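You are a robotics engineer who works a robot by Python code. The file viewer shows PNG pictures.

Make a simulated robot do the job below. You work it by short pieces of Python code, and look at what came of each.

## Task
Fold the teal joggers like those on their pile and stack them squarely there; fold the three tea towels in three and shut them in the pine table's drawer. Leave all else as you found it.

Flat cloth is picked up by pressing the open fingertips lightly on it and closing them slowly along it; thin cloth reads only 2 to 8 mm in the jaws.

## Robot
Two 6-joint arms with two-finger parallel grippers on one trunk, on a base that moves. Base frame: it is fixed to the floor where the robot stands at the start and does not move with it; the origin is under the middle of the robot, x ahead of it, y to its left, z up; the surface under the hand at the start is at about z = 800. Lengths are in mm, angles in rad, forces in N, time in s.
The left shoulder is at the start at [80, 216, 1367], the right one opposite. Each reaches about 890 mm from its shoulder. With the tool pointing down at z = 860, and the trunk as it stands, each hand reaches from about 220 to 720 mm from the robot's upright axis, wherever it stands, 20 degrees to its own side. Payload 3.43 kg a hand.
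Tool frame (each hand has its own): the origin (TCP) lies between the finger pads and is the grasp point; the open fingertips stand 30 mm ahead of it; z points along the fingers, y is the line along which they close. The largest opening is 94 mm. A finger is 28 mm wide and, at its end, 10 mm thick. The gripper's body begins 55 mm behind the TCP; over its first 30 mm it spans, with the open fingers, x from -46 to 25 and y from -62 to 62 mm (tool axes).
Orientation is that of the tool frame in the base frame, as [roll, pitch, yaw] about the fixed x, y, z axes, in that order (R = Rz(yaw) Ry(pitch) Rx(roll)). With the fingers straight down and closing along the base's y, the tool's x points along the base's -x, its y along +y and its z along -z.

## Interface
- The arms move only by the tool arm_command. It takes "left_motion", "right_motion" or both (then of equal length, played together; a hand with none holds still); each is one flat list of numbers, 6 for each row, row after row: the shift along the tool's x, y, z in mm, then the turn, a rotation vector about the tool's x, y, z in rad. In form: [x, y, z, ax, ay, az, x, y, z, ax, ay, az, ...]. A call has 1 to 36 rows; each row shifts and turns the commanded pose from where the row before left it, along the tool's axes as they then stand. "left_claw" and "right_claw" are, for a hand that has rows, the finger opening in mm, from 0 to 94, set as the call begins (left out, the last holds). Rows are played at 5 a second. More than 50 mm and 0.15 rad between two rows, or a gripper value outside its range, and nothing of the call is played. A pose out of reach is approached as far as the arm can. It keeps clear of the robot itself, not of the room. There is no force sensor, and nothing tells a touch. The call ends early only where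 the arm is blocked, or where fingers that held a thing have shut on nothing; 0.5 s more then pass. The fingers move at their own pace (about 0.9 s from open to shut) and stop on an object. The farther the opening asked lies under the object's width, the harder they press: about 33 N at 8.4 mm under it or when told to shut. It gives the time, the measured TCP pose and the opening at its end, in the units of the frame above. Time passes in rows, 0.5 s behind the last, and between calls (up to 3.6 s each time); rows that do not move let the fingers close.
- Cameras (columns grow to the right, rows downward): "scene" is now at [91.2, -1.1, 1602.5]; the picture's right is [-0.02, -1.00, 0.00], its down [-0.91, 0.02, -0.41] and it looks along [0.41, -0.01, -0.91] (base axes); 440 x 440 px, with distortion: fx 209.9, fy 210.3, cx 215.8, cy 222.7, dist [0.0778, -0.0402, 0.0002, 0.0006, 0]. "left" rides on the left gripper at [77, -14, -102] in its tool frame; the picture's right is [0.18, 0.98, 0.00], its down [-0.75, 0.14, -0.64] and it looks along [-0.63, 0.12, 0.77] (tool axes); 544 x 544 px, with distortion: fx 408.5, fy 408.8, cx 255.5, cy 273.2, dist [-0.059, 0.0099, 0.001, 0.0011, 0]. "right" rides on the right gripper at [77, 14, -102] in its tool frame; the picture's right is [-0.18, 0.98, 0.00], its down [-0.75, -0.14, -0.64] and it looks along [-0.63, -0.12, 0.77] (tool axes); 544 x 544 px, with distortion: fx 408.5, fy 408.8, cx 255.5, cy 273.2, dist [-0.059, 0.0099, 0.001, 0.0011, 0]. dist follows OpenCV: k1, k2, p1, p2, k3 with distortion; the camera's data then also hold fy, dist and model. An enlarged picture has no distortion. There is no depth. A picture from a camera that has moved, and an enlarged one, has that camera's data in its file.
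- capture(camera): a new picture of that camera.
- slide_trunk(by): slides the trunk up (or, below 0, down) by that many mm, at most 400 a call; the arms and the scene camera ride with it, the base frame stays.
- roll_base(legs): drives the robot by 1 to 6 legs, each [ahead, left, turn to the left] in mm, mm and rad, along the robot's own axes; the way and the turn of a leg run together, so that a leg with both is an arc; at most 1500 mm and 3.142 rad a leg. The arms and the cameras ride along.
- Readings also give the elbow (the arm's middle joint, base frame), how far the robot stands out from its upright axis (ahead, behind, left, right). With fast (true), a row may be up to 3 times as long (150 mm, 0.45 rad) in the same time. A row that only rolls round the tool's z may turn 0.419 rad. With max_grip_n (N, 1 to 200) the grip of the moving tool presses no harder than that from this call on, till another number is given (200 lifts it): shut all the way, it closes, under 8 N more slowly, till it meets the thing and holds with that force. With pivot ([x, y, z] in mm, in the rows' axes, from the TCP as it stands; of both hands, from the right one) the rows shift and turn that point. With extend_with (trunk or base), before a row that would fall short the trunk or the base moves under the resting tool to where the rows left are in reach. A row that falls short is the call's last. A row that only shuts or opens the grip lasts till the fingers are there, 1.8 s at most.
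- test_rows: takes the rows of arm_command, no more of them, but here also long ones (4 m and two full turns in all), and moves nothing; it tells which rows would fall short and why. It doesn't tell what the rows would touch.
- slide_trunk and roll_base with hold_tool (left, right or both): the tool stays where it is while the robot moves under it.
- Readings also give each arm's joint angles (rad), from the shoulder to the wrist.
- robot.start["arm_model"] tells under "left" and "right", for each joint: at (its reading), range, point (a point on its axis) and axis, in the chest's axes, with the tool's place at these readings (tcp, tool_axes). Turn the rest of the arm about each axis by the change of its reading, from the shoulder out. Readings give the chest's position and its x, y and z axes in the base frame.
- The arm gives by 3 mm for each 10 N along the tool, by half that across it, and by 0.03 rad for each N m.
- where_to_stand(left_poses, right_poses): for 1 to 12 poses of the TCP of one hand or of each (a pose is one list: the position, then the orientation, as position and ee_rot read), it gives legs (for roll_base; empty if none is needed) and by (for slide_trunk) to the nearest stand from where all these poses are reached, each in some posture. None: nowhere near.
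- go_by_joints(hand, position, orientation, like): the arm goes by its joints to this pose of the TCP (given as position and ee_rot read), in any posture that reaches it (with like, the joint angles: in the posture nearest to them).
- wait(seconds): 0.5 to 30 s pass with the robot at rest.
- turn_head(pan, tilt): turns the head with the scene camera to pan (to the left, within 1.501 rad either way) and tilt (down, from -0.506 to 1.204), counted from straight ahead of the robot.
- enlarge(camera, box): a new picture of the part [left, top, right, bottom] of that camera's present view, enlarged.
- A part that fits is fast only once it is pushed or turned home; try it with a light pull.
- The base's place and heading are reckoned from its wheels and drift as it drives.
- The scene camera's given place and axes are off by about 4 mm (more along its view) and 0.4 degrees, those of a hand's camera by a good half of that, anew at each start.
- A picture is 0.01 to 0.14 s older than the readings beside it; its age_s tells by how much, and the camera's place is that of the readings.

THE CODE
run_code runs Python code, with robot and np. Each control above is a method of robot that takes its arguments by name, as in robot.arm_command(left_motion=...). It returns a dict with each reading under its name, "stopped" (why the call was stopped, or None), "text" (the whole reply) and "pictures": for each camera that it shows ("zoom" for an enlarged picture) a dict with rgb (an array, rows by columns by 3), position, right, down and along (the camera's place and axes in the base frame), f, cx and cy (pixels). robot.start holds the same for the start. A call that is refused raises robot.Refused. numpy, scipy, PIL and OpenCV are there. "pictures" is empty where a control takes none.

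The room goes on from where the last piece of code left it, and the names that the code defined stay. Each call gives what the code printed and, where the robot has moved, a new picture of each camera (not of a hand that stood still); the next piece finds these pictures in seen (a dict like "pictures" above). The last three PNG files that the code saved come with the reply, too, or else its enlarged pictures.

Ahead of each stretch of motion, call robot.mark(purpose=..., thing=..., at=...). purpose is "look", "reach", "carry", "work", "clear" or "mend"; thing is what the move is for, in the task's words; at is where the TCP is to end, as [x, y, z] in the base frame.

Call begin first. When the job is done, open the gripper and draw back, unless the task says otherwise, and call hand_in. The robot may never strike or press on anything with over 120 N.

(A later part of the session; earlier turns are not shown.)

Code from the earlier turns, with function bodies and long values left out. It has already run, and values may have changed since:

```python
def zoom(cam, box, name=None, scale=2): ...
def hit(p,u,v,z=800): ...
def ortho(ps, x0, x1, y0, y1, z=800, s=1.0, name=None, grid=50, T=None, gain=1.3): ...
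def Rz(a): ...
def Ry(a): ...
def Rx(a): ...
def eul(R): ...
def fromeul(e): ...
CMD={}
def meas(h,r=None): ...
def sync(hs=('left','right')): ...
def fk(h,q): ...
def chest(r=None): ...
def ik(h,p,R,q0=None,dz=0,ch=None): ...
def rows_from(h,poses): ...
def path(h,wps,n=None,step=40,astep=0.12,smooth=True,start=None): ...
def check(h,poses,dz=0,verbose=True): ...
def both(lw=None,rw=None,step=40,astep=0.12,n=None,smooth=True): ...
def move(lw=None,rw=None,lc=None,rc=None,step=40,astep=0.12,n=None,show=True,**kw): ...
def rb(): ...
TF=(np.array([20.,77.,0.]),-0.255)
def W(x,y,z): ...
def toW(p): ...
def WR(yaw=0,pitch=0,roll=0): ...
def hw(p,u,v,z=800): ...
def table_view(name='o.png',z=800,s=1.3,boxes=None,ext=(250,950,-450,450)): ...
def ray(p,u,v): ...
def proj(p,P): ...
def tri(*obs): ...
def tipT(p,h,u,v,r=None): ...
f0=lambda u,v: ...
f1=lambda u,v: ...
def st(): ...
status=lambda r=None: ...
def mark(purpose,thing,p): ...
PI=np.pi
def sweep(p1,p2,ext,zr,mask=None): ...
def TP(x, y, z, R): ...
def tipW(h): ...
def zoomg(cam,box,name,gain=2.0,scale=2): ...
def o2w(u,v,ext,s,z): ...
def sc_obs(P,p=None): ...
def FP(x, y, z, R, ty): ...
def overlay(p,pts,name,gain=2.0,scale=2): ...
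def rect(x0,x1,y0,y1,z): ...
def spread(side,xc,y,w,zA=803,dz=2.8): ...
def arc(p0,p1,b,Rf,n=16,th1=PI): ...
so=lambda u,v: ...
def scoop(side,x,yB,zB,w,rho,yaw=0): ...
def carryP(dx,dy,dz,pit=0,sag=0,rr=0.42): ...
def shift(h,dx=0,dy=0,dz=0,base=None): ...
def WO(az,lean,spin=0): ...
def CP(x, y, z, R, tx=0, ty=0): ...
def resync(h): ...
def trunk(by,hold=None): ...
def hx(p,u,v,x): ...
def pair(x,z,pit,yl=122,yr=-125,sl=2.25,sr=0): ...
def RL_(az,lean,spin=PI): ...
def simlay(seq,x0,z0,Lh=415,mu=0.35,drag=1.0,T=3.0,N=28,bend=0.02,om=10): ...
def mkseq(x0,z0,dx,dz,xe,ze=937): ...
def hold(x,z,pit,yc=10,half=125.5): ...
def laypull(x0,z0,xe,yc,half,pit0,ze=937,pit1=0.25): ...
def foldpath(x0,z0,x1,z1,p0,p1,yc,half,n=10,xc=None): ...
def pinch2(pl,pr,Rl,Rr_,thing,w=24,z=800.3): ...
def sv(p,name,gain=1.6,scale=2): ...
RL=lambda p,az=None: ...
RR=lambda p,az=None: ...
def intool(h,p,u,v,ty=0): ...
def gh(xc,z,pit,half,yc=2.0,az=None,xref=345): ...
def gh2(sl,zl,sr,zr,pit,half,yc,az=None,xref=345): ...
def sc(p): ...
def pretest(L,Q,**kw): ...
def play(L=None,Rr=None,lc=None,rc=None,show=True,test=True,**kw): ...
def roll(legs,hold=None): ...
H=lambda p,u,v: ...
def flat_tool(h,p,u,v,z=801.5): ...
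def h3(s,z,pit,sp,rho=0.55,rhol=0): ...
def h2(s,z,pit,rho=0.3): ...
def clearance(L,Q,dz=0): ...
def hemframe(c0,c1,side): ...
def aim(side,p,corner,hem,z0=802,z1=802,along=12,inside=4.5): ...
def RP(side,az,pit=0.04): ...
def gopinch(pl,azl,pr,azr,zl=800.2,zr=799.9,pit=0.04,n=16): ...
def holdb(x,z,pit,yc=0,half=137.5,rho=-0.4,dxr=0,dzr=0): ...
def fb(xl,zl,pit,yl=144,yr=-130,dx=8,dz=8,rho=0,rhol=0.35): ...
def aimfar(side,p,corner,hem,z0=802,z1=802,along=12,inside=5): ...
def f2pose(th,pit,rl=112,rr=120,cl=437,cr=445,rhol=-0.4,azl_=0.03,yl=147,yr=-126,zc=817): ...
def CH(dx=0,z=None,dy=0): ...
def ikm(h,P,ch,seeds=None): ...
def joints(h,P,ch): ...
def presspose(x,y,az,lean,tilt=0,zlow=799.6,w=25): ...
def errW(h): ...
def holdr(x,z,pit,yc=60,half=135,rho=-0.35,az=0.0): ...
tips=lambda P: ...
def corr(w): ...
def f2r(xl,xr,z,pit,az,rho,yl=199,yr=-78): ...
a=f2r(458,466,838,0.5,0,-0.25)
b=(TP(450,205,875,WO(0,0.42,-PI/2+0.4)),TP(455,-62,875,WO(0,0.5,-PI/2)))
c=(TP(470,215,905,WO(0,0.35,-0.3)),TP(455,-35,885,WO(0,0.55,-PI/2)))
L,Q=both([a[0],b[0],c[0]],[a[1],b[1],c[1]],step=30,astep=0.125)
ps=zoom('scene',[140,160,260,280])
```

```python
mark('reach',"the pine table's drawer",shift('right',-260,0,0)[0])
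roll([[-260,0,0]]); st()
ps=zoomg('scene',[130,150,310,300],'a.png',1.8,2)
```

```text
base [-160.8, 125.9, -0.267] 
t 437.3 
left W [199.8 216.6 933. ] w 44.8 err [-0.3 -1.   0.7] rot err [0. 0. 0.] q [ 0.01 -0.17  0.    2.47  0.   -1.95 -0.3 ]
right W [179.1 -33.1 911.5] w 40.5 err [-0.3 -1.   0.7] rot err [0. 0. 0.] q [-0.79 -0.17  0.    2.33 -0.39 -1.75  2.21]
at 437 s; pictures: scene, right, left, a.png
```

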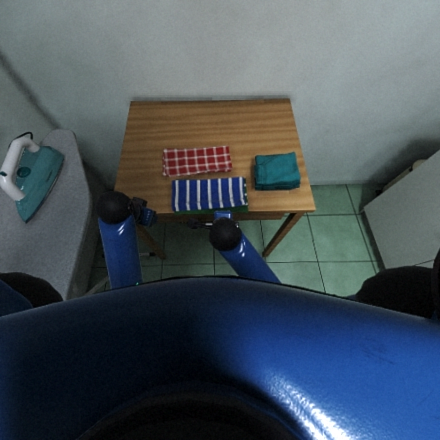

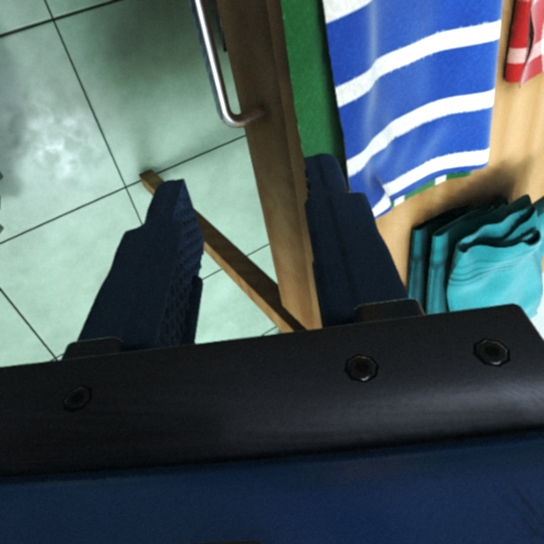

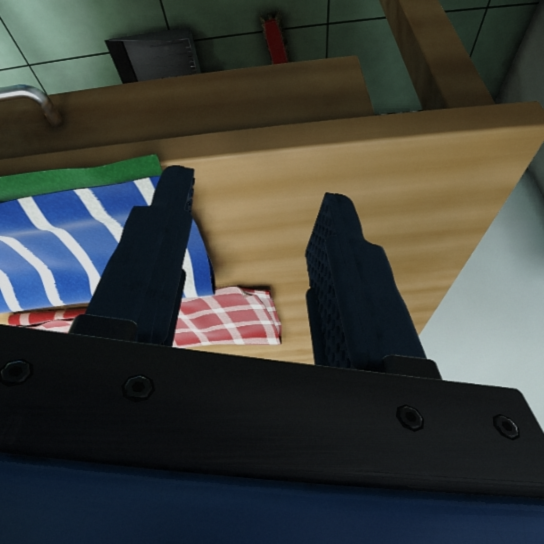

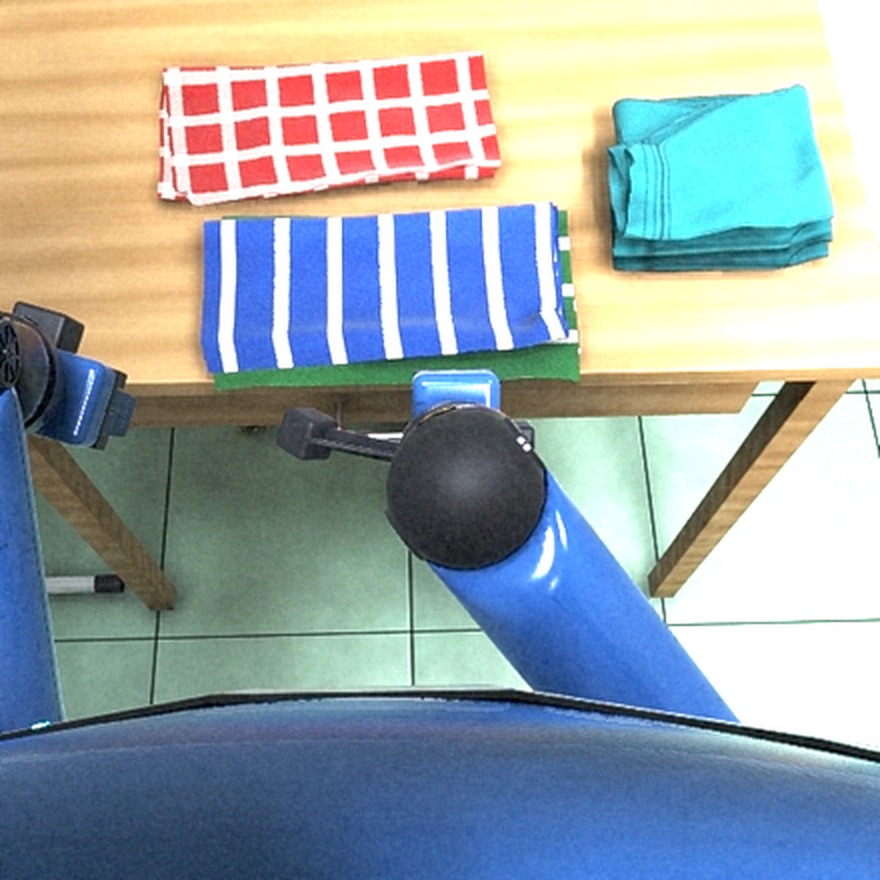

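```python
pr_=zoomg('right',[140,0,340,200],'a.png',1.0,2); pl_=zoomg('left',[0,0,420,220],'b.png',1.6,2)
ps=zoomg('scene',[185,205,245,245],'c.png',1.3,2)
print(pl_['rgb'].shape, ps['rgb'].shape)
```

```text
(544, 544, 3) (440, 440, 3)
at 437 s; pictures: a.png, b.png, c.png
```

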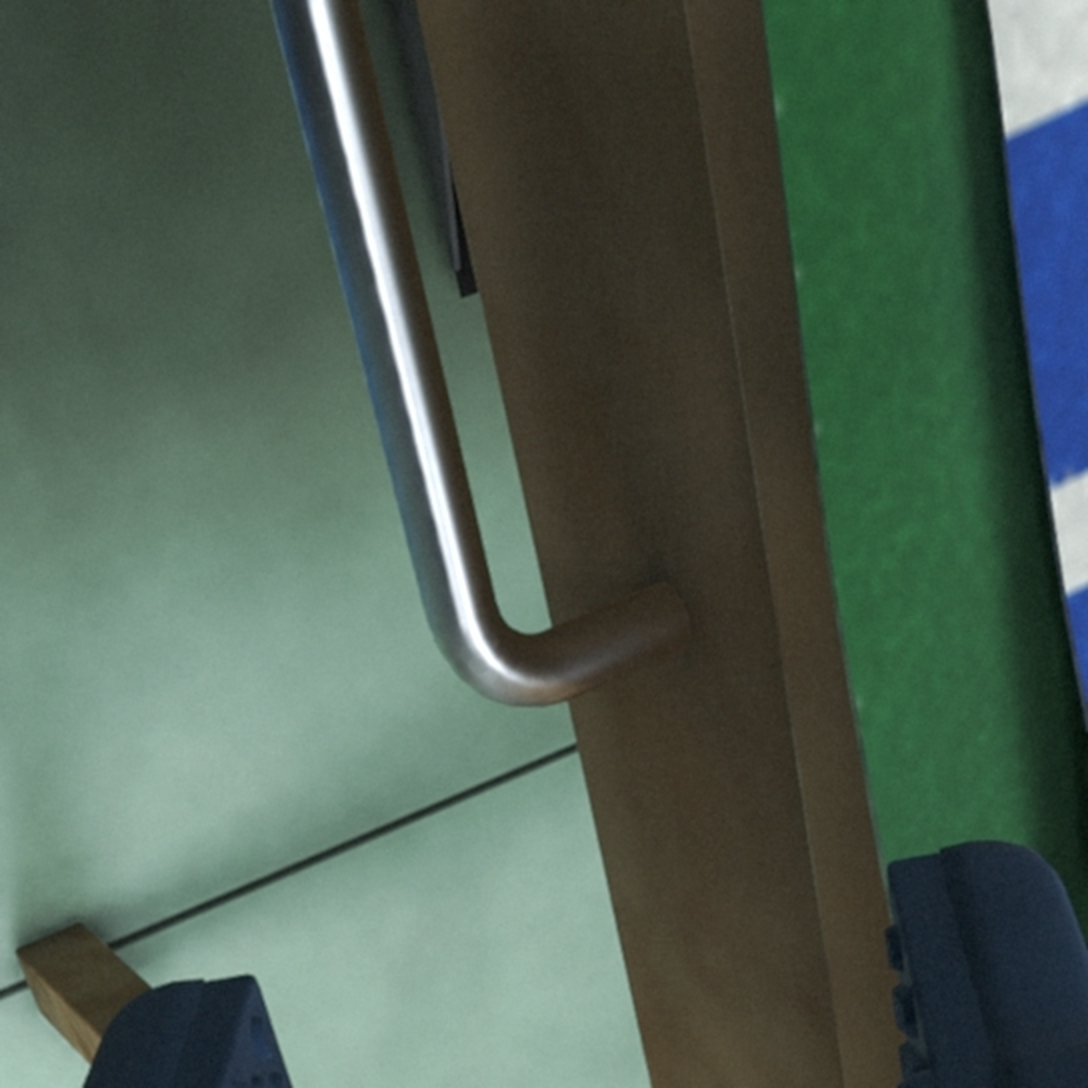

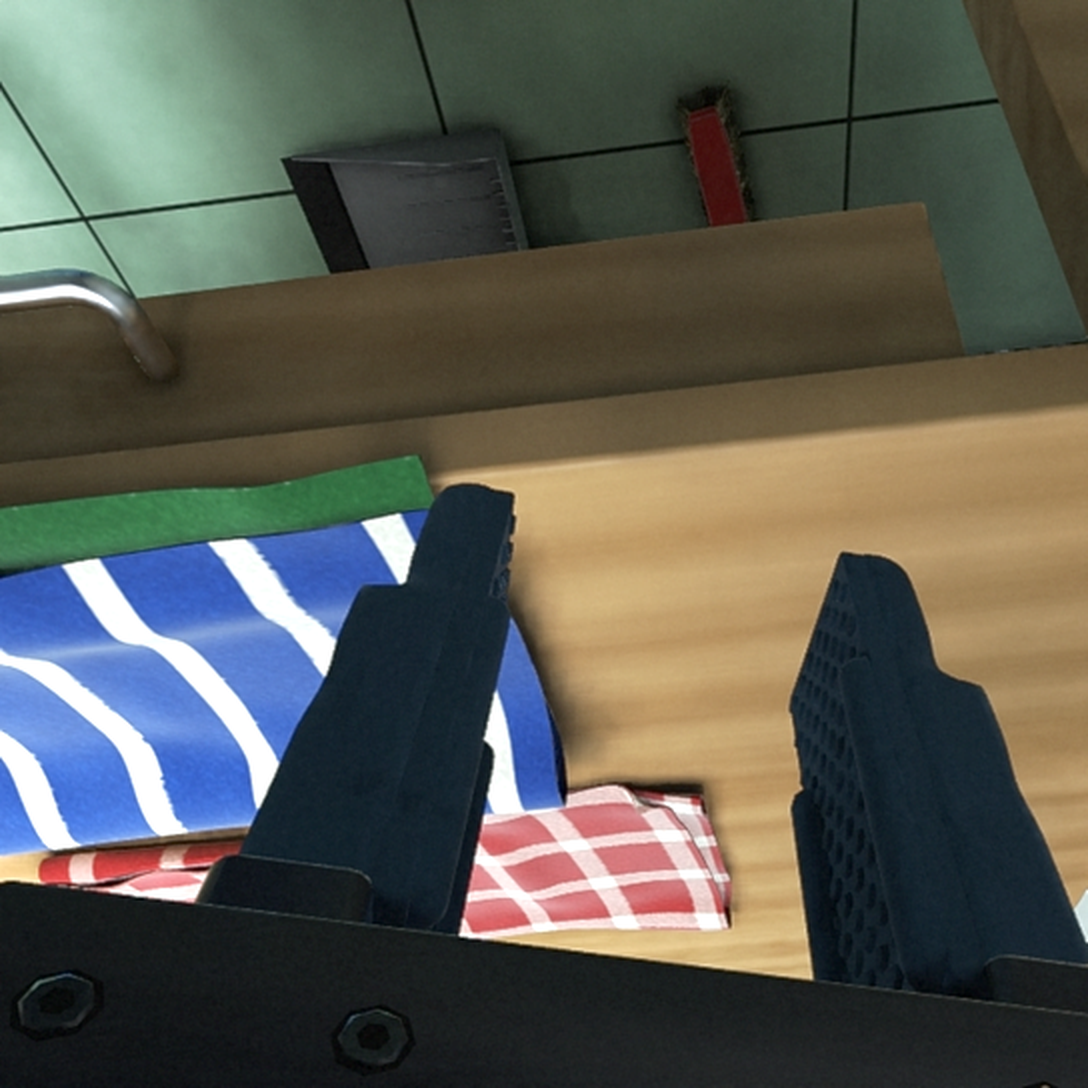

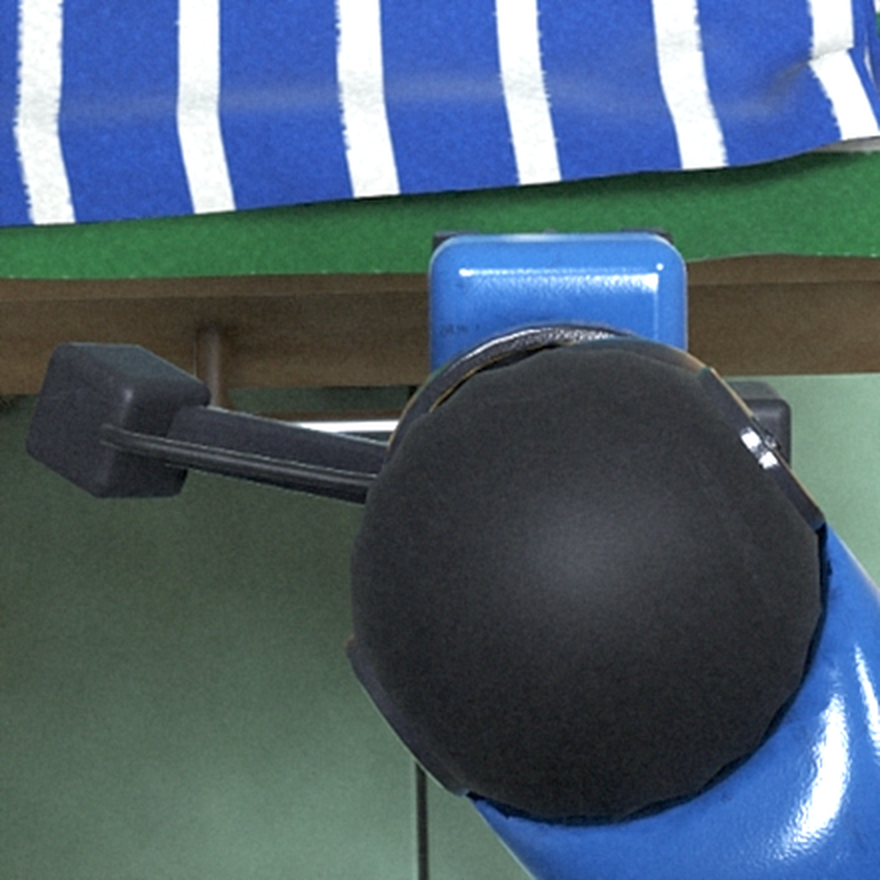

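```python
print('left post',tri(H(pl_,163,362),H(ps,210,330)))
for x in (274,278,282,286):
    print(x,'Lpost',hx(pl_,163/2,362/2,x),'Rpost',hx(pr_,672/2,612/2,x),'bottom L',hx(pl_,924/2,203/2,x),'bottom R',hx(pr_,550/2,620/2,x),'scene',hx(ps,210/2,330/2,x),hx(ps,800/2,374/2,x))
print('table edge',hw(pl_,800/2,440/2,800),hw(pl_,1080/2,406/2,800),hw(pr_,835/2,580/2,801), 'under edge',hx(pl_,800/2,373/2,276),hx(pr_,760/2,520/2,276))
for z in (715,720,725,730): print(z,'bar R',hw(pr_,315/2,0,z),hw(pr_,455/2,600/2,z),'bar L',hw(pl_,30/2,290/2,z),'scene',hw(ps,350/2,427/2,z))
```

```text
left post (array([284.8,  59.5, 736.2]), [1.9, 1.9])
274 Lpost [274.   67.  748.1] Rpost [274.  -48.9 759.9] bottom L [274.  291.9 718.4] bottom R [274.  -56.9 723.9] scene [274.   58.1 762.9] [ 274.  -111.2  724.3]
278 Lpost [278.   63.5 742.6] Rpost [278.  -51.6 752.7] bottom L [278.  293.4 712.2] bottom R [278.  -59.9 715.5] scene [278.   58.7 754.5] [ 278.  -112.4  715.5]
282 Lpost [282.   60.  737.1] Rpost [282.  -54.4 745.4] bottom L [282.  294.8 706. ] bottom R [282.  -62.9 707.1] scene [282.   59.4 746.2] [ 282.  -113.6  706.7]
286 Lpost [286.   56.5 731.5] Rpost [286.  -57.1 738.1] bottom L [286.  296.3 699.8] bottom R [286.  -65.9 698.8] scene [286.   60.  737.8] [ 286.  -114.8  698. ]
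table edge [282.  247.6 800. ] [281.  318.5 800. ] [272.5 -36.9 801. ] under edge [276.  249.4 781.8] [276.  -34.7 781.3]
715 bar R [264.5  20.1 715. ] [264.1 -52.4 715. ] bar L [267.6  20.5 715. ] scene [264.4  20.5 715. ]
720 bar R [262.3  20.5 720. ] [262.  -50.7 720. ] bar L [264.5  24.  720. ] scene [262.2  20.4 720. ]
725 bar R [260.2  20.9 725. ] [259.8 -49.1 725. ] bar L [261.4  27.6 725. ] scene [260.   20.2 725. ]
730 bar R [258.   21.3 730. ] [257.7 -47.4 730. ] bar L [258.3  31.2 730. ] scene [257.8  20.1 730. ]
at 437 s; pictures: none, as the robot has not moved
```

```python
def barpose(x,y,z,lean,deep=16,off=0):
    R=WO(0,lean,-PI/2); return (W(x,y,z)-(30-deep)*R[:,2]-off*R[:,1],R)
BY=-22
pre=barpose(254.7,BY,737,0.55,-30,3)
Q=path('right',[TP(205,-28,830,WO(0,0.55,-PI/2)),pre],step=35)
print(check('right',Q),pretest(None,Q))
Q2=[pre,barpose(254.7,BY,737,0.55,-5),barpose(254.7,BY,737,0.55)]+[barpose(254.7-d,BY,737,np.interp(d,[0,40,200],[0.55,0.55,0.1])) for d in range(25,226,25)]
print(check('right',Q2),pretest(None,Q+Q2))
print(joints('right',Q2[-2],chest()))
```

```text
(np.float64(5.758873032571671e-13), array([-0.71642395, -0.16503216,  0.        ,  1.91471162, -0.35781375,
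       -1.32987584,  2.29090703])) every row is in reach
(np.float64(6.351858876347012e-11), array([-1.02534533, -0.36063351,  0.        ,  2.0544895 , -0.08517251,
       -1.6411342 ,  2.58012388])) every row is in reach
(array([-0.93679589, -0.3207438 ,  0.        ,  2.02534676, -0.08019546,
       -1.64458765,  2.49148854]), np.float64(5.270480850533765e-13), [array([-111., -215., 1407.]), array([-111., -215., 1305.]), array([-132., -242., 1202.]), array([-159., -278.,  949.]), array([ -95., -193.,  926.]), array([ 33., -22., 955.]), array([ 40., -22., 885.])])
at 437 s; pictures: scene
```

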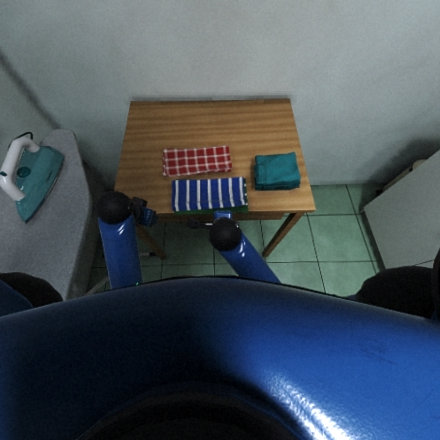

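```python
mark('reach',"the pine table's drawer",barpose(254.7,BY,737,0.55)[0])
play(None,Q,rc=26)
pr_=zoomg('right',[120,20,400,300],'a.png',1.4,2)
```

```text
t 438.9 
left W [200.  216.7 933. ] w 44.8 err [-0.1 -0.9  0.7] rot err [0. 0. 0.] q [ 0.01 -0.17  0.    2.47  0.   -1.95 -0.3 ]
right W [220.5 -23.4 787.2] w 26.5 err [-0.2 -1.4  0.6] rot err [ 0.002 -0.002 -0.002] q [-0.71 -0.17  0.    1.92 -0.36 -1.33  2.29]
at 439 s; pictures: scene, right, a.png
```

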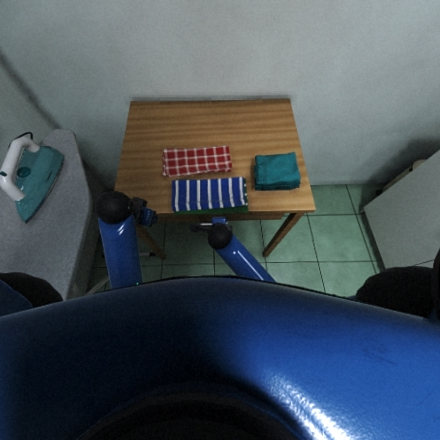

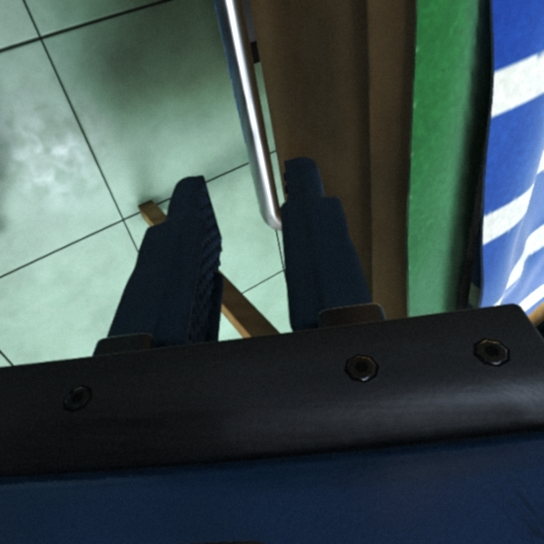

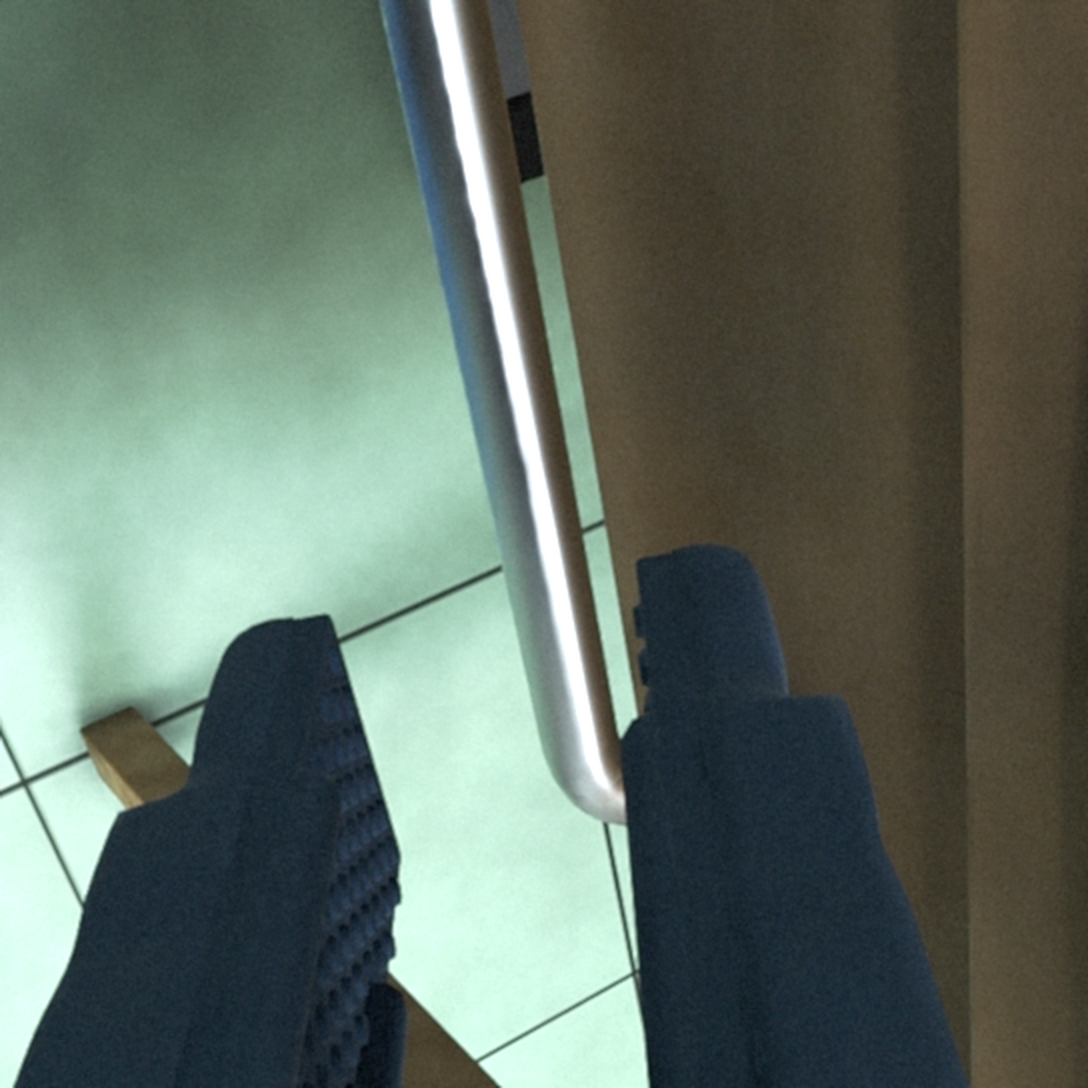

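```python
P,R=meas('right')
for (u,v) in ((435,0),(492,350),(565,650)):
    d=R.T@ray(pr_,u/2,v/2); o=R.T@(np.array(pr_['position'])-P); print((o+d*(60-o[2])/d[2]).round(1), hw(pr_,u/2,v/2,737), hx(pr_,u/2,v/2,254.7))
for (u,v) in ((380,0),(490,0),(530,650),(605,650)):
    d=R.T@ray(pr_,u/2,v/2); o=R.T@(np.array(pr_['position'])-P); print((o+d*(60-o[2])/d[2]).round(1))
print('front bottom',hx(pr_,570/2,300/2,285),'under edge',hw(pr_,962/2,300/2,781))
```

```text
[57.3  2.1 60. ] [254.1  33.9 737. ] [254.7  33.7 735.8]
[26.6  1.1 60. ] [252.9   3.3 737. ] [254.7   2.1 733.4]
[-8.1  2.8 60. ] [254.7 -31.8 737. ] [254.7 -31.9 736.9]
[58.2 -2.7 60. ]
[56.4  7.  60. ]
[-7.4 -1.2 60. ]
[-9.   7.4 60. ]
front bottom [285.   -7.4 698.8] under edge [274.8   7.9 781. ]
at 439 s; pictures: none, as the robot has not moved
```

```python
eR=np.array([-0.2,-1.2,0.6])
cr=lambda P: shift('right',*(-eR),P)
Q=path('right',[cr(barpose(254.5,BY,737,0.55,16,2))],step=18)
play(None,Q,show=True)
play(None,[cr(barpose(254.5,BY,737,0.55,16,0))]*2,rc=0,max_grip_n=35)
pr_=zoomg('right',[120,20,400,300],'a.png',1.4,2)
```

```text
t 440.1 
left W [200.2 216.6 932.9] w 44.8 err [ 0.1 -1.   0.6] rot err [0. 0. 0.] q [ 0.01 -0.17  0.    2.47  0.   -1.95 -0.3 ]
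right W [245.4 -21.7 747.3] w 26.5 err [-0.3 -0.9  0. ] rot err [ 0.002 -0.002 -0.002] q [-0.67 -0.12  0.    1.74 -0.35 -1.2   2.29]
t 440.8 
left W [200.5 216.7 932.8] w 44.8 err [ 0.4 -0.9  0.5] rot err [0. 0. 0.] q [ 0.01 -0.17  0.    2.47  0.   -1.95 -0.3 ]
right W [248.2 -21.8 749.5] w 9.7 err [ 0.8 -1.   1.2] rot err [-0.003 -0.004  0.005] q [-0.66 -0.11  0.    1.74 -0.35 -1.2   2.28]
at 441 s; pictures: scene, right, a.png
```

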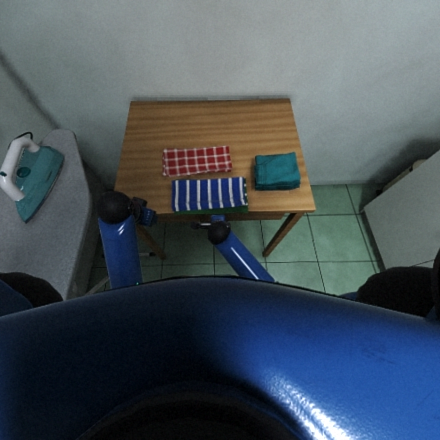

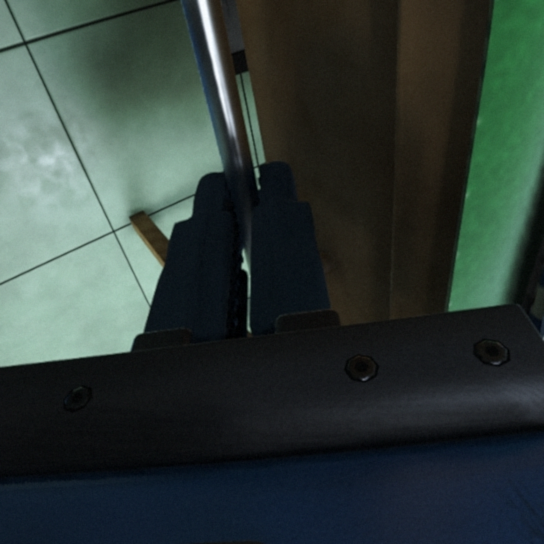

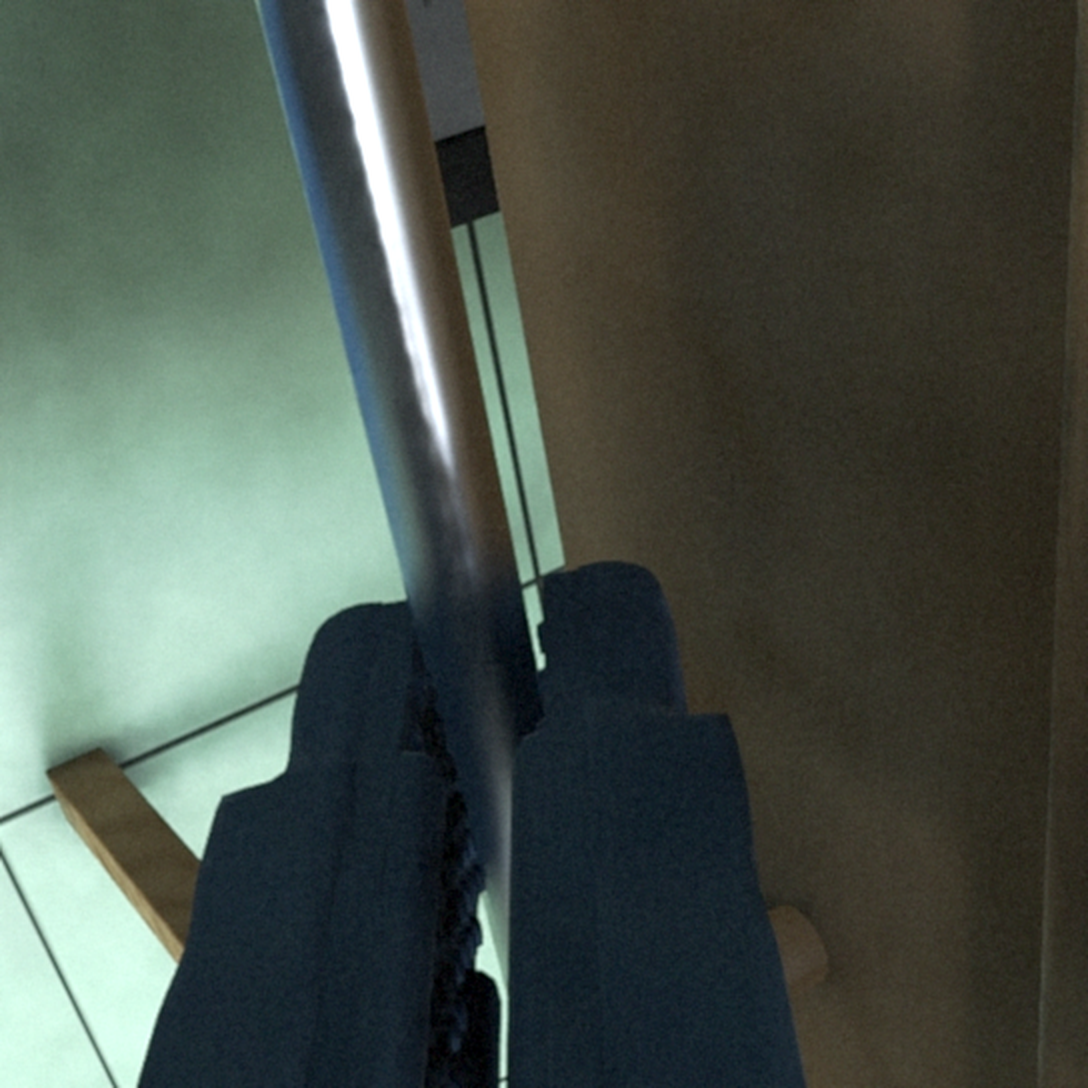

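```python
ds=[3,9,18,30,46,65,86,107,128,148,166,181,192,198,200]
Q=[cr(barpose(255.3-d,BY,737.5,np.interp(d,[0,30,200],[0.55,0.55,0.12]),16,0)) for d in ds]
mark('work',"the pine table's drawer",Q[-1][0])
play(None,Q)
ps=zoomg('scene',[130,170,310,300],'a.png',1.5,2)
```

```text
t 444.1 
left W [201.1 216.4 932.4] w 44.8 err [ 1.  -1.2  0.1] rot err [ 0.001  0.002 -0.   ] q [ 0.01 -0.17  0.    2.47  0.   -1.95 -0.3 ]
right W [ 59.  -22.1 754.9] w 9.7 err [ 5.2 -1.3  4.1] rot err [-0.015 -0.024  0.009] q [-0.96 -0.32  0.    2.04 -0.13 -1.63  2.5 ]
at 444 s; pictures: scene, right, a.png
```

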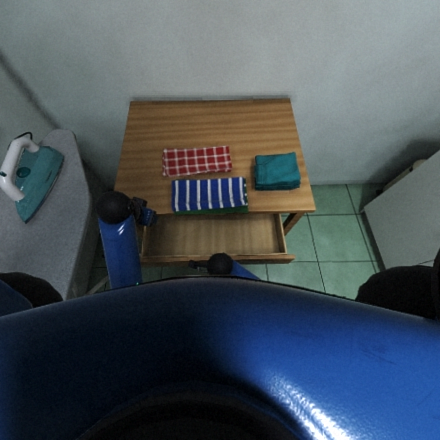

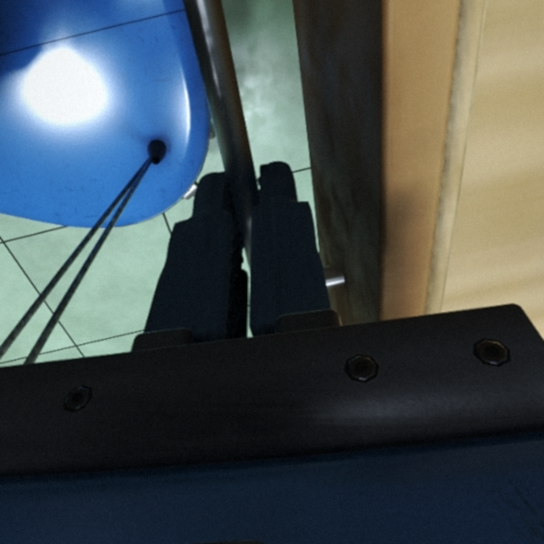

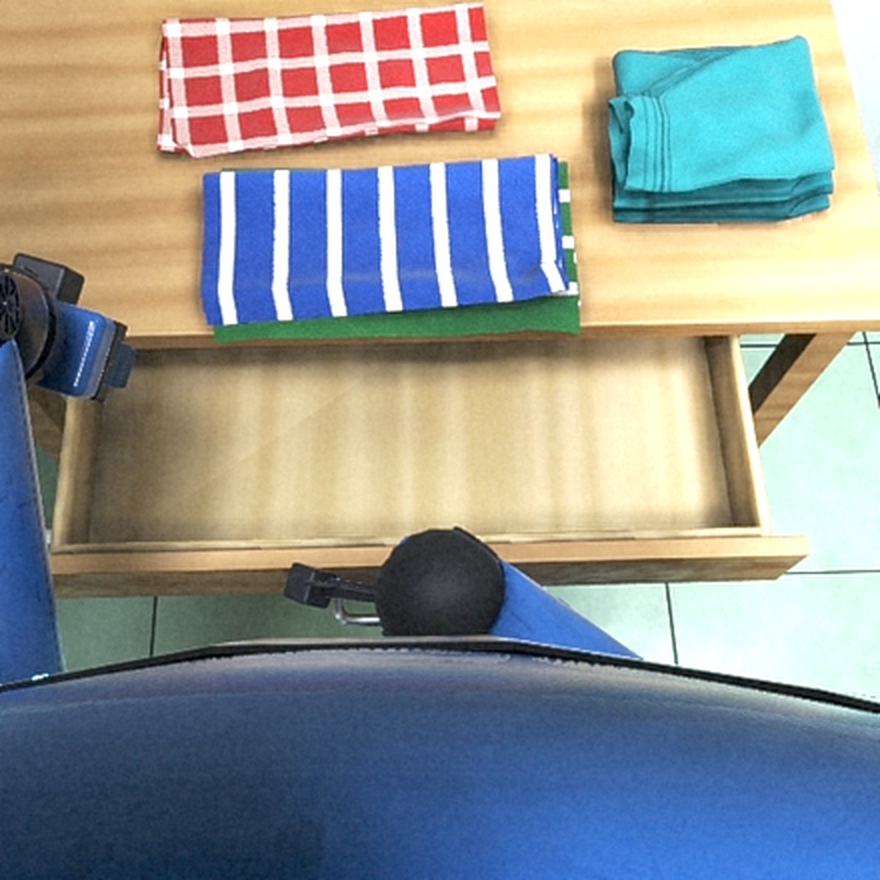

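```python
pl_=zoomg('left',[0,0,544,544],'a.png',1.5,2)
s1=zoomg('scene',[132,205,192,270],'b.png',1.8,2)
s2=zoomg('scene',[245,205,305,270],'c.png',1.3,2)
```

```text
at 444 s; pictures: a.png, b.png, c.png
```

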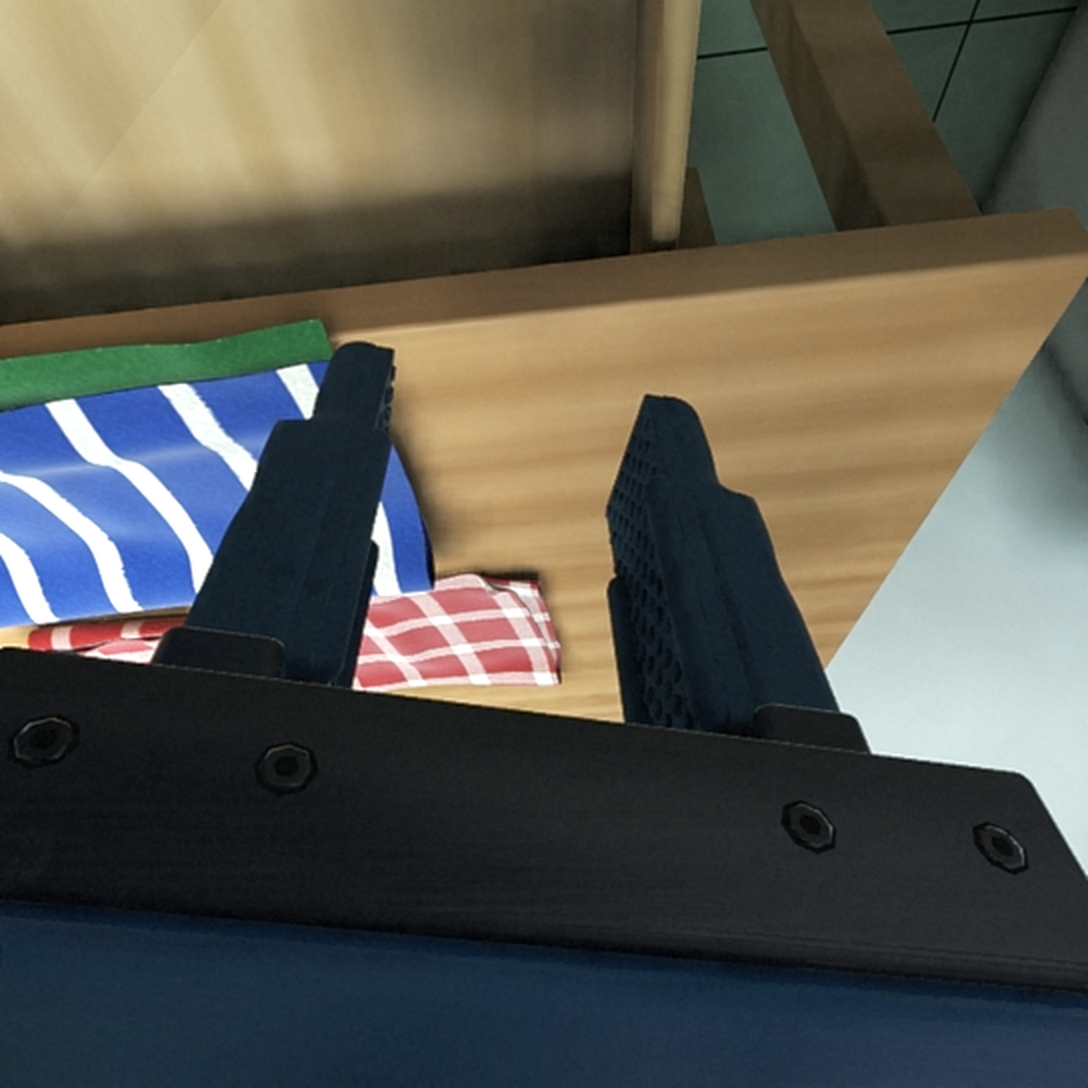

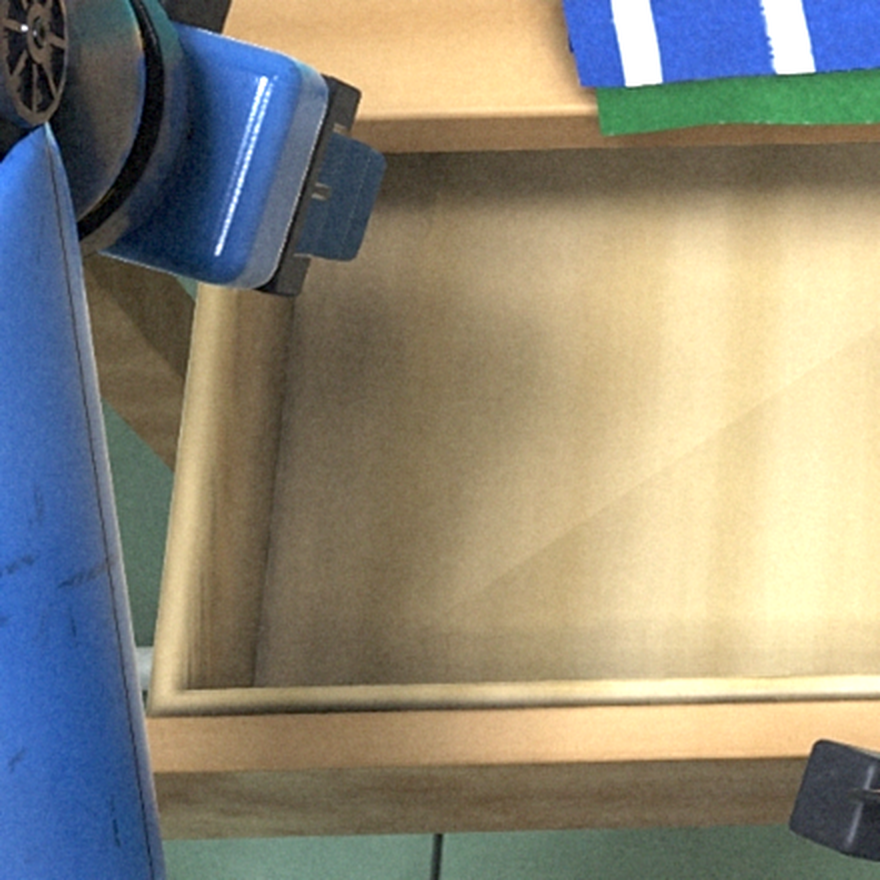

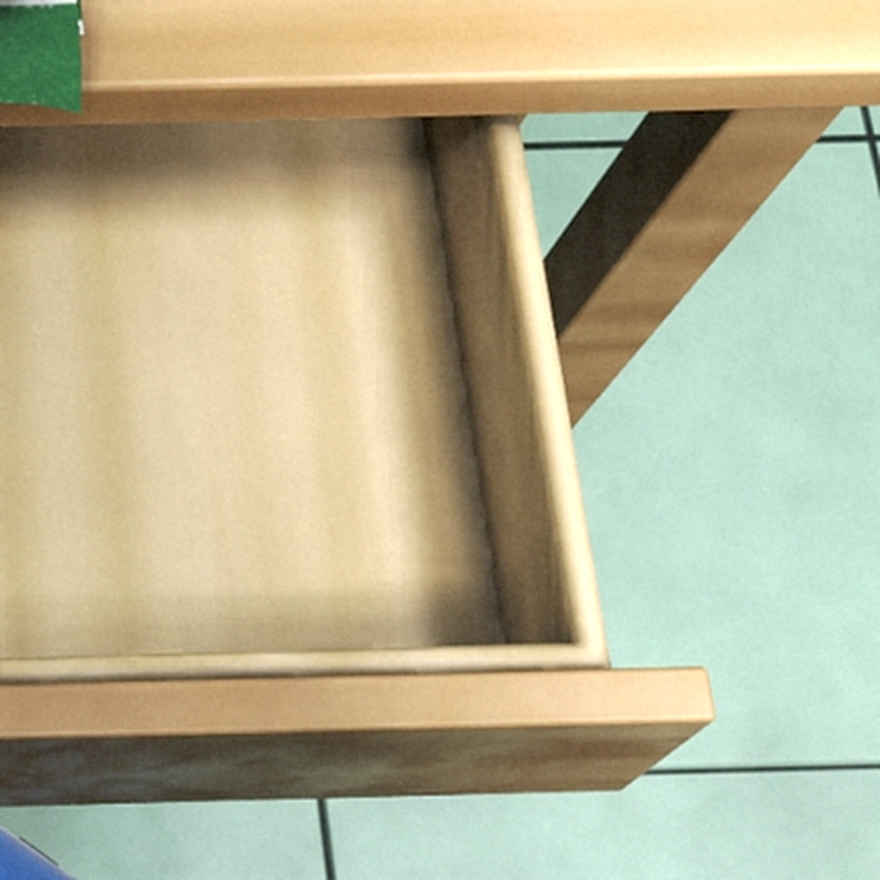

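```python
print('front top',hx(s2,715/2,718/2,90),'bottom',hx(s2,622/2,788/2,90))
def line_x(obs):
    # line along W x: intersect rays in the y-z plane
    A=[];b=[]
    for p,u,v in obs:
        d=ray(p,u/2,v/2)@Rz(TF[1]); o=toW(p['position']); n=np.array([d[2],-d[1]]); n/=np.linalg.norm(n); A.append(n); b.append(n@o[1:])
    return np.linalg.lstsq(np.array(A),np.array(b),rcond=None)[0].round(1)
print('floor line L',line_x([(pl_,633,130),(s1,275,500)]))
print('wall outer top',line_x([(pl_,692,120),(s1,172,500)]),'inner top',line_x([(pl_,660,120),(s1,205,500)]))
for z in (765,770,775): print(z,'R inner top corner',hw(s2,575/2,642/2,z),'L',hw(s1,188/2,688/2,z))
for z in (700,705,710,715): print(z,'R floor',hw(s2,505/2,640/2,z),hw(s2,425/2,120/2,z),'L floor',hw(s1,255/2,685/2,z), hw(pl_,633/2,130/2,z))
print('table under edge',hx(s2,300/2,120/2,277),hw(s2,300/2,84/2,800))
```

```text
front top [  90.  -290.8  792.9] bottom [  90.  -291.2  712.4]
floor line L [263.9 713.3]
wall outer top [273.4 774.5] inner top [263.5 776.2]
765 R inner top corner [ 119.5 -266.4  765. ] L [119.2 265.9 765. ]
770 R inner top corner [ 118.1 -264.7  770. ] L [117.9 264.2 770. ]
775 R inner top corner [ 116.7 -263.   775. ] L [116.5 262.5 775. ]
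700 R floor [ 138.7 -267.6  700. ] [ 314.4 -267.2  700. ] L floor [137.7 268.2 700. ] [283.6 265.6 700. ]
705 R floor [ 137.3 -266.   705. ] [ 312.  -265.6  705. ] L floor [136.3 266.6 705. ] [280.4 265.  705. ]
710 R floor [ 135.9 -264.4  710. ] [ 309.5 -264.1  710. ] L floor [134.9 265.  710. ] [277.2 264.3 710. ]
715 R floor [ 134.5 -262.8  715. ] [ 307.1 -262.5  715. ] L floor [133.6 263.4 715. ] [274.1 263.6 715. ]
table under edge [ 277.  -205.2  778.5] [ 278.1 -200.8  800. ]
at 444 s; pictures: none, as the robot has not moved
```

```python
Q=[cr(barpose(255.3-d,BY,740,l,16,0)) for d,l in ((208,0.11),(221,0.1),(233,0.09),(241,0.08),(244,0.08))]
print(pretest(None,Q)); print(joints('right',Q[-1],chest()))
prr=zoomg('right',[0,0,544,544],'a.png',1.4,2)
```

```text
every row is in reach
(array([-1.0873376 , -0.37847573,  0.        ,  2.07640488, -0.07197574,
       -1.65977121,  2.64256836]), np.float64(5.440233088670873e-13), [array([-109., -215., 1407.]), array([-109., -215., 1305.]), array([-129., -250., 1204.]), array([-157., -303.,  954.]), array([-107., -210.,  930.]), array([ -6., -21., 958.]), array([ -0., -21., 888.])])
at 444 s; pictures: scene, a.png
```

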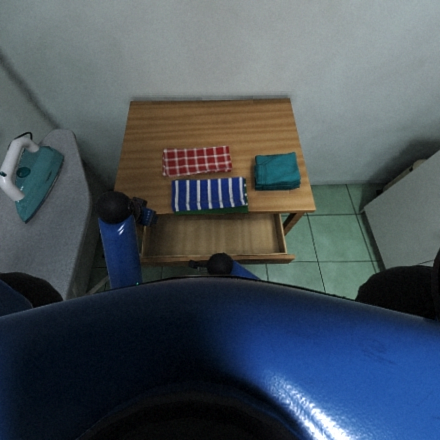

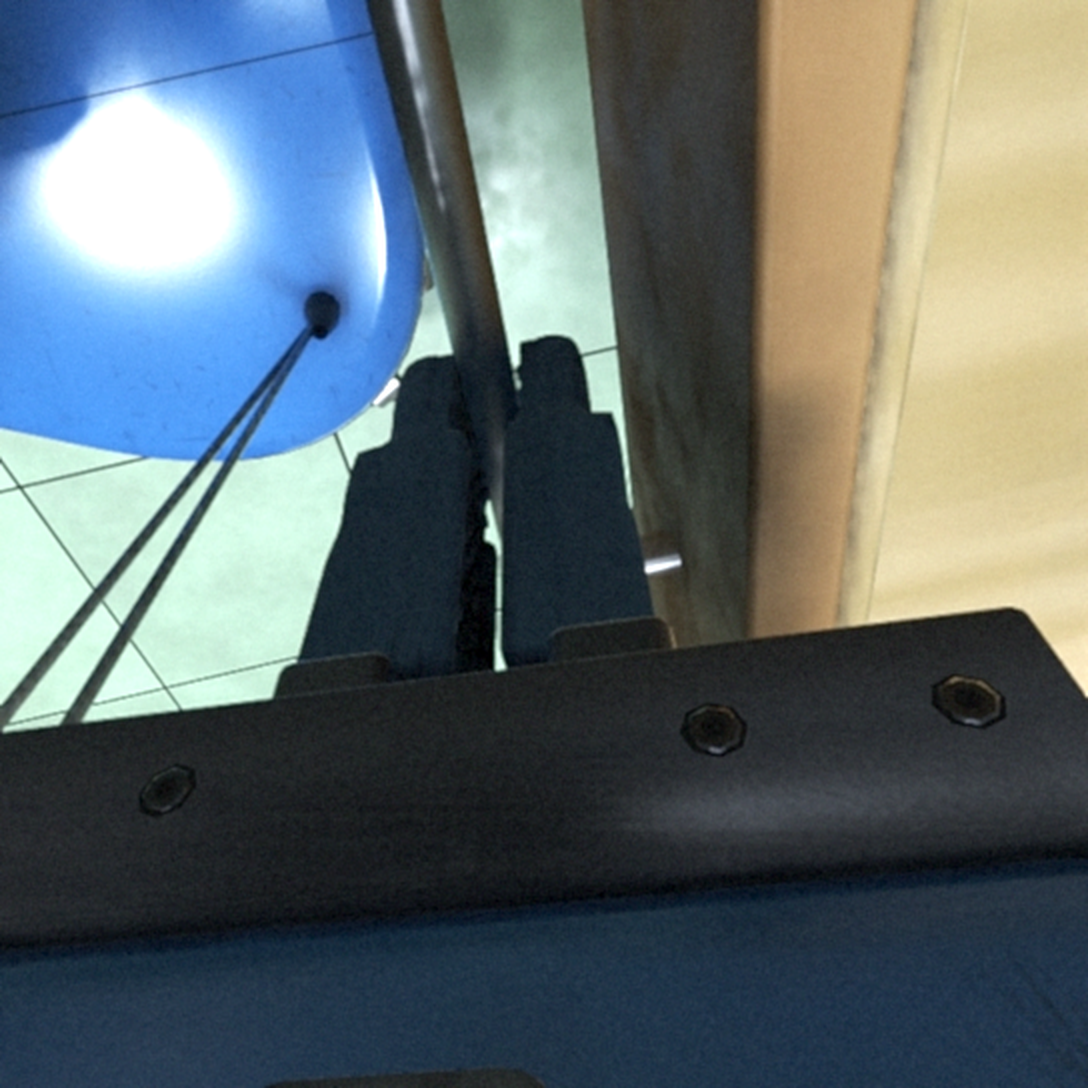

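```python
Q=[cr(barpose(255.3-d,BY,740,l,16,0)) for d,l in ((205,0.12),(212,0.11),(224,0.1),(236,0.09),(243,0.08),(245,0.08))]
mark('work',"the pine table's drawer",Q[-1][0])
play(None,Q[:2])
if errW('right')[0]<9:
    play(None,Q[2:])
s2=zoomg('scene',[130,200,310,300],'c.png',1.3,2)
```

```text
t 444.8 
left W [201.3 216.4 932.6] w 44.8 err [ 1.2 -1.2  0.3] rot err [ 0.001  0.002 -0.   ] q [ 0.01 -0.17  0.    2.47  0.   -1.95 -0.3 ]
right W [ 47.3 -22.2 755. ] w 9.7 err [ 5.4 -1.4  1.7] rot err [-0.014 -0.018  0.009] q [-0.99 -0.34  0.    2.05 -0.12 -1.64  2.53]
t 446.1 
left W [201.4 216.  932.5] w 44.8 err [ 1.3 -1.6  0.2] rot err [ 0.001  0.002 -0.   ] q [ 0.01 -0.17  0.    2.47  0.   -1.95 -0.3 ]
right W [ 14.3 -22.3 755.2] w 9.7 err [ 4.9 -1.5  1.8] rot err [-0.014 -0.02   0.009] q [-1.09 -0.38  0.    2.08 -0.1  -1.66  2.64]
at 446 s; pictures: scene, right, c.png
```

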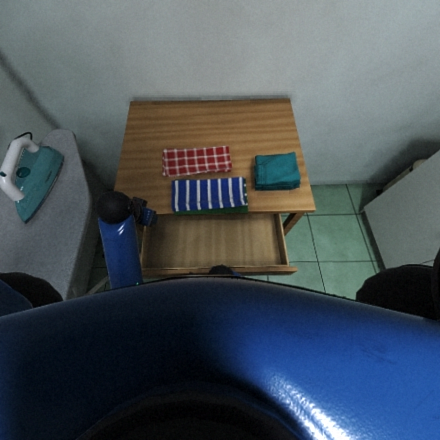

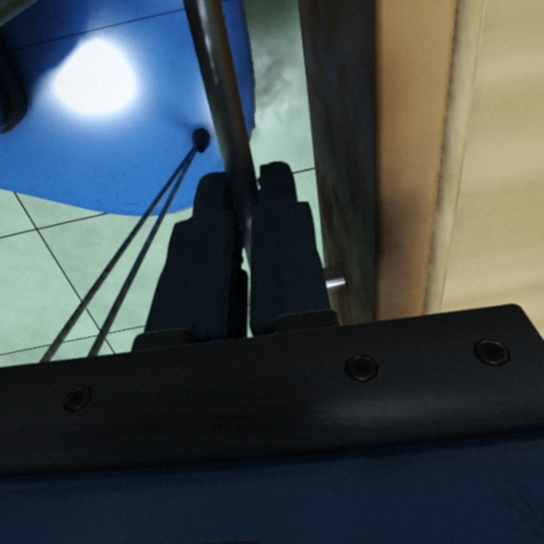

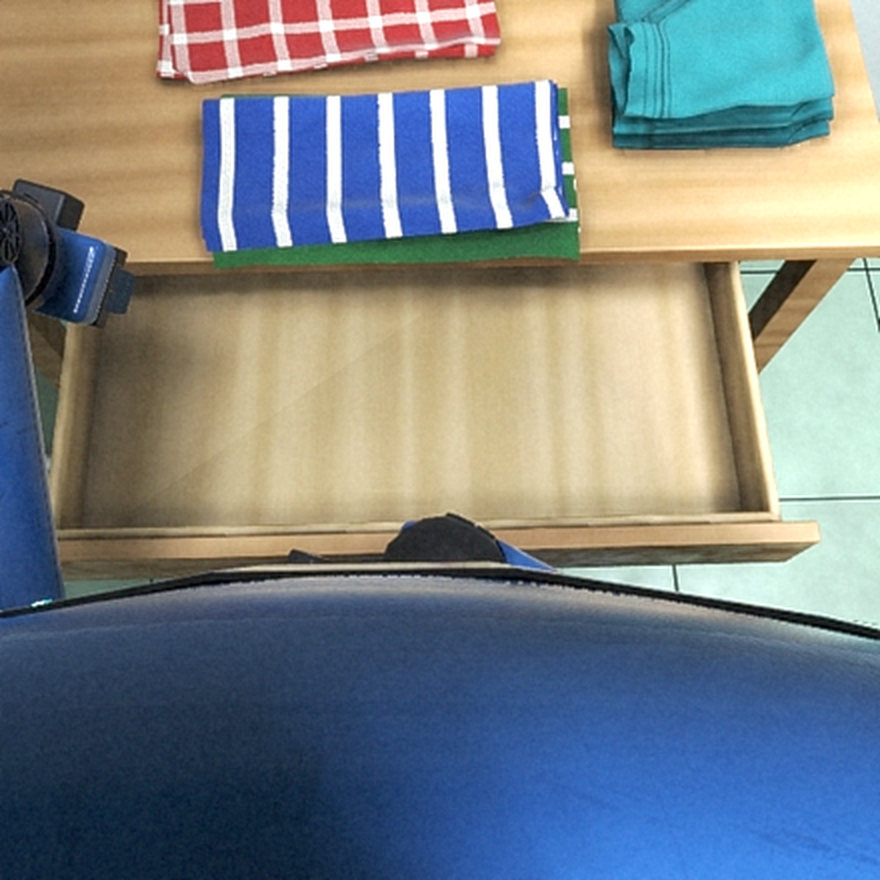

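```python
mark('clear',"the pine table's drawer",shift('right',3,0,95)[0])
play(None,[shift('right',3.5,0,1)],rc=16,max_grip_n=200)
trunk(95); st()
ps=zoom('scene',[140,140,320,290]); raw=ortho([ps],40,660,-400,300,z=808,s=1.6,name='o.png',T=TF,grid=50)
```

```text
t 446.9 
left W [200.2 216.7 932.9] w 44.8 err [ 0.1 -0.9  0.6] rot err [0. 0. 0.] q [ 0.01 -0.17  0.    2.47  0.   -1.95 -0.3 ]
right W [ 12.5 -21.8 754.7] w 15.7 err [-0.4 -1.   0.3] rot err [0.001 0.003 0.002] q [-1.07 -0.38  0.    2.08 -0.07 -1.66  2.62]
chest z 1399.4
t 448.6 
left W [ 200.   216.8 1027.9] w 44.8 err [-0.3 -1.   0.7] rot err [0. 0. 0.] q [ 0.01 -0.17  0.    2.47  0.   -1.95 -0.3 ]
right W [ 13.1 -22.  849.4] w 15.7 err [-0.3 -1.   0.7] rot err [0. 0. 0.] q [-1.07 -0.38  0.    2.08 -0.07 -1.66  2.62]
at 449 s; pictures: scene, right, left, o.png
```

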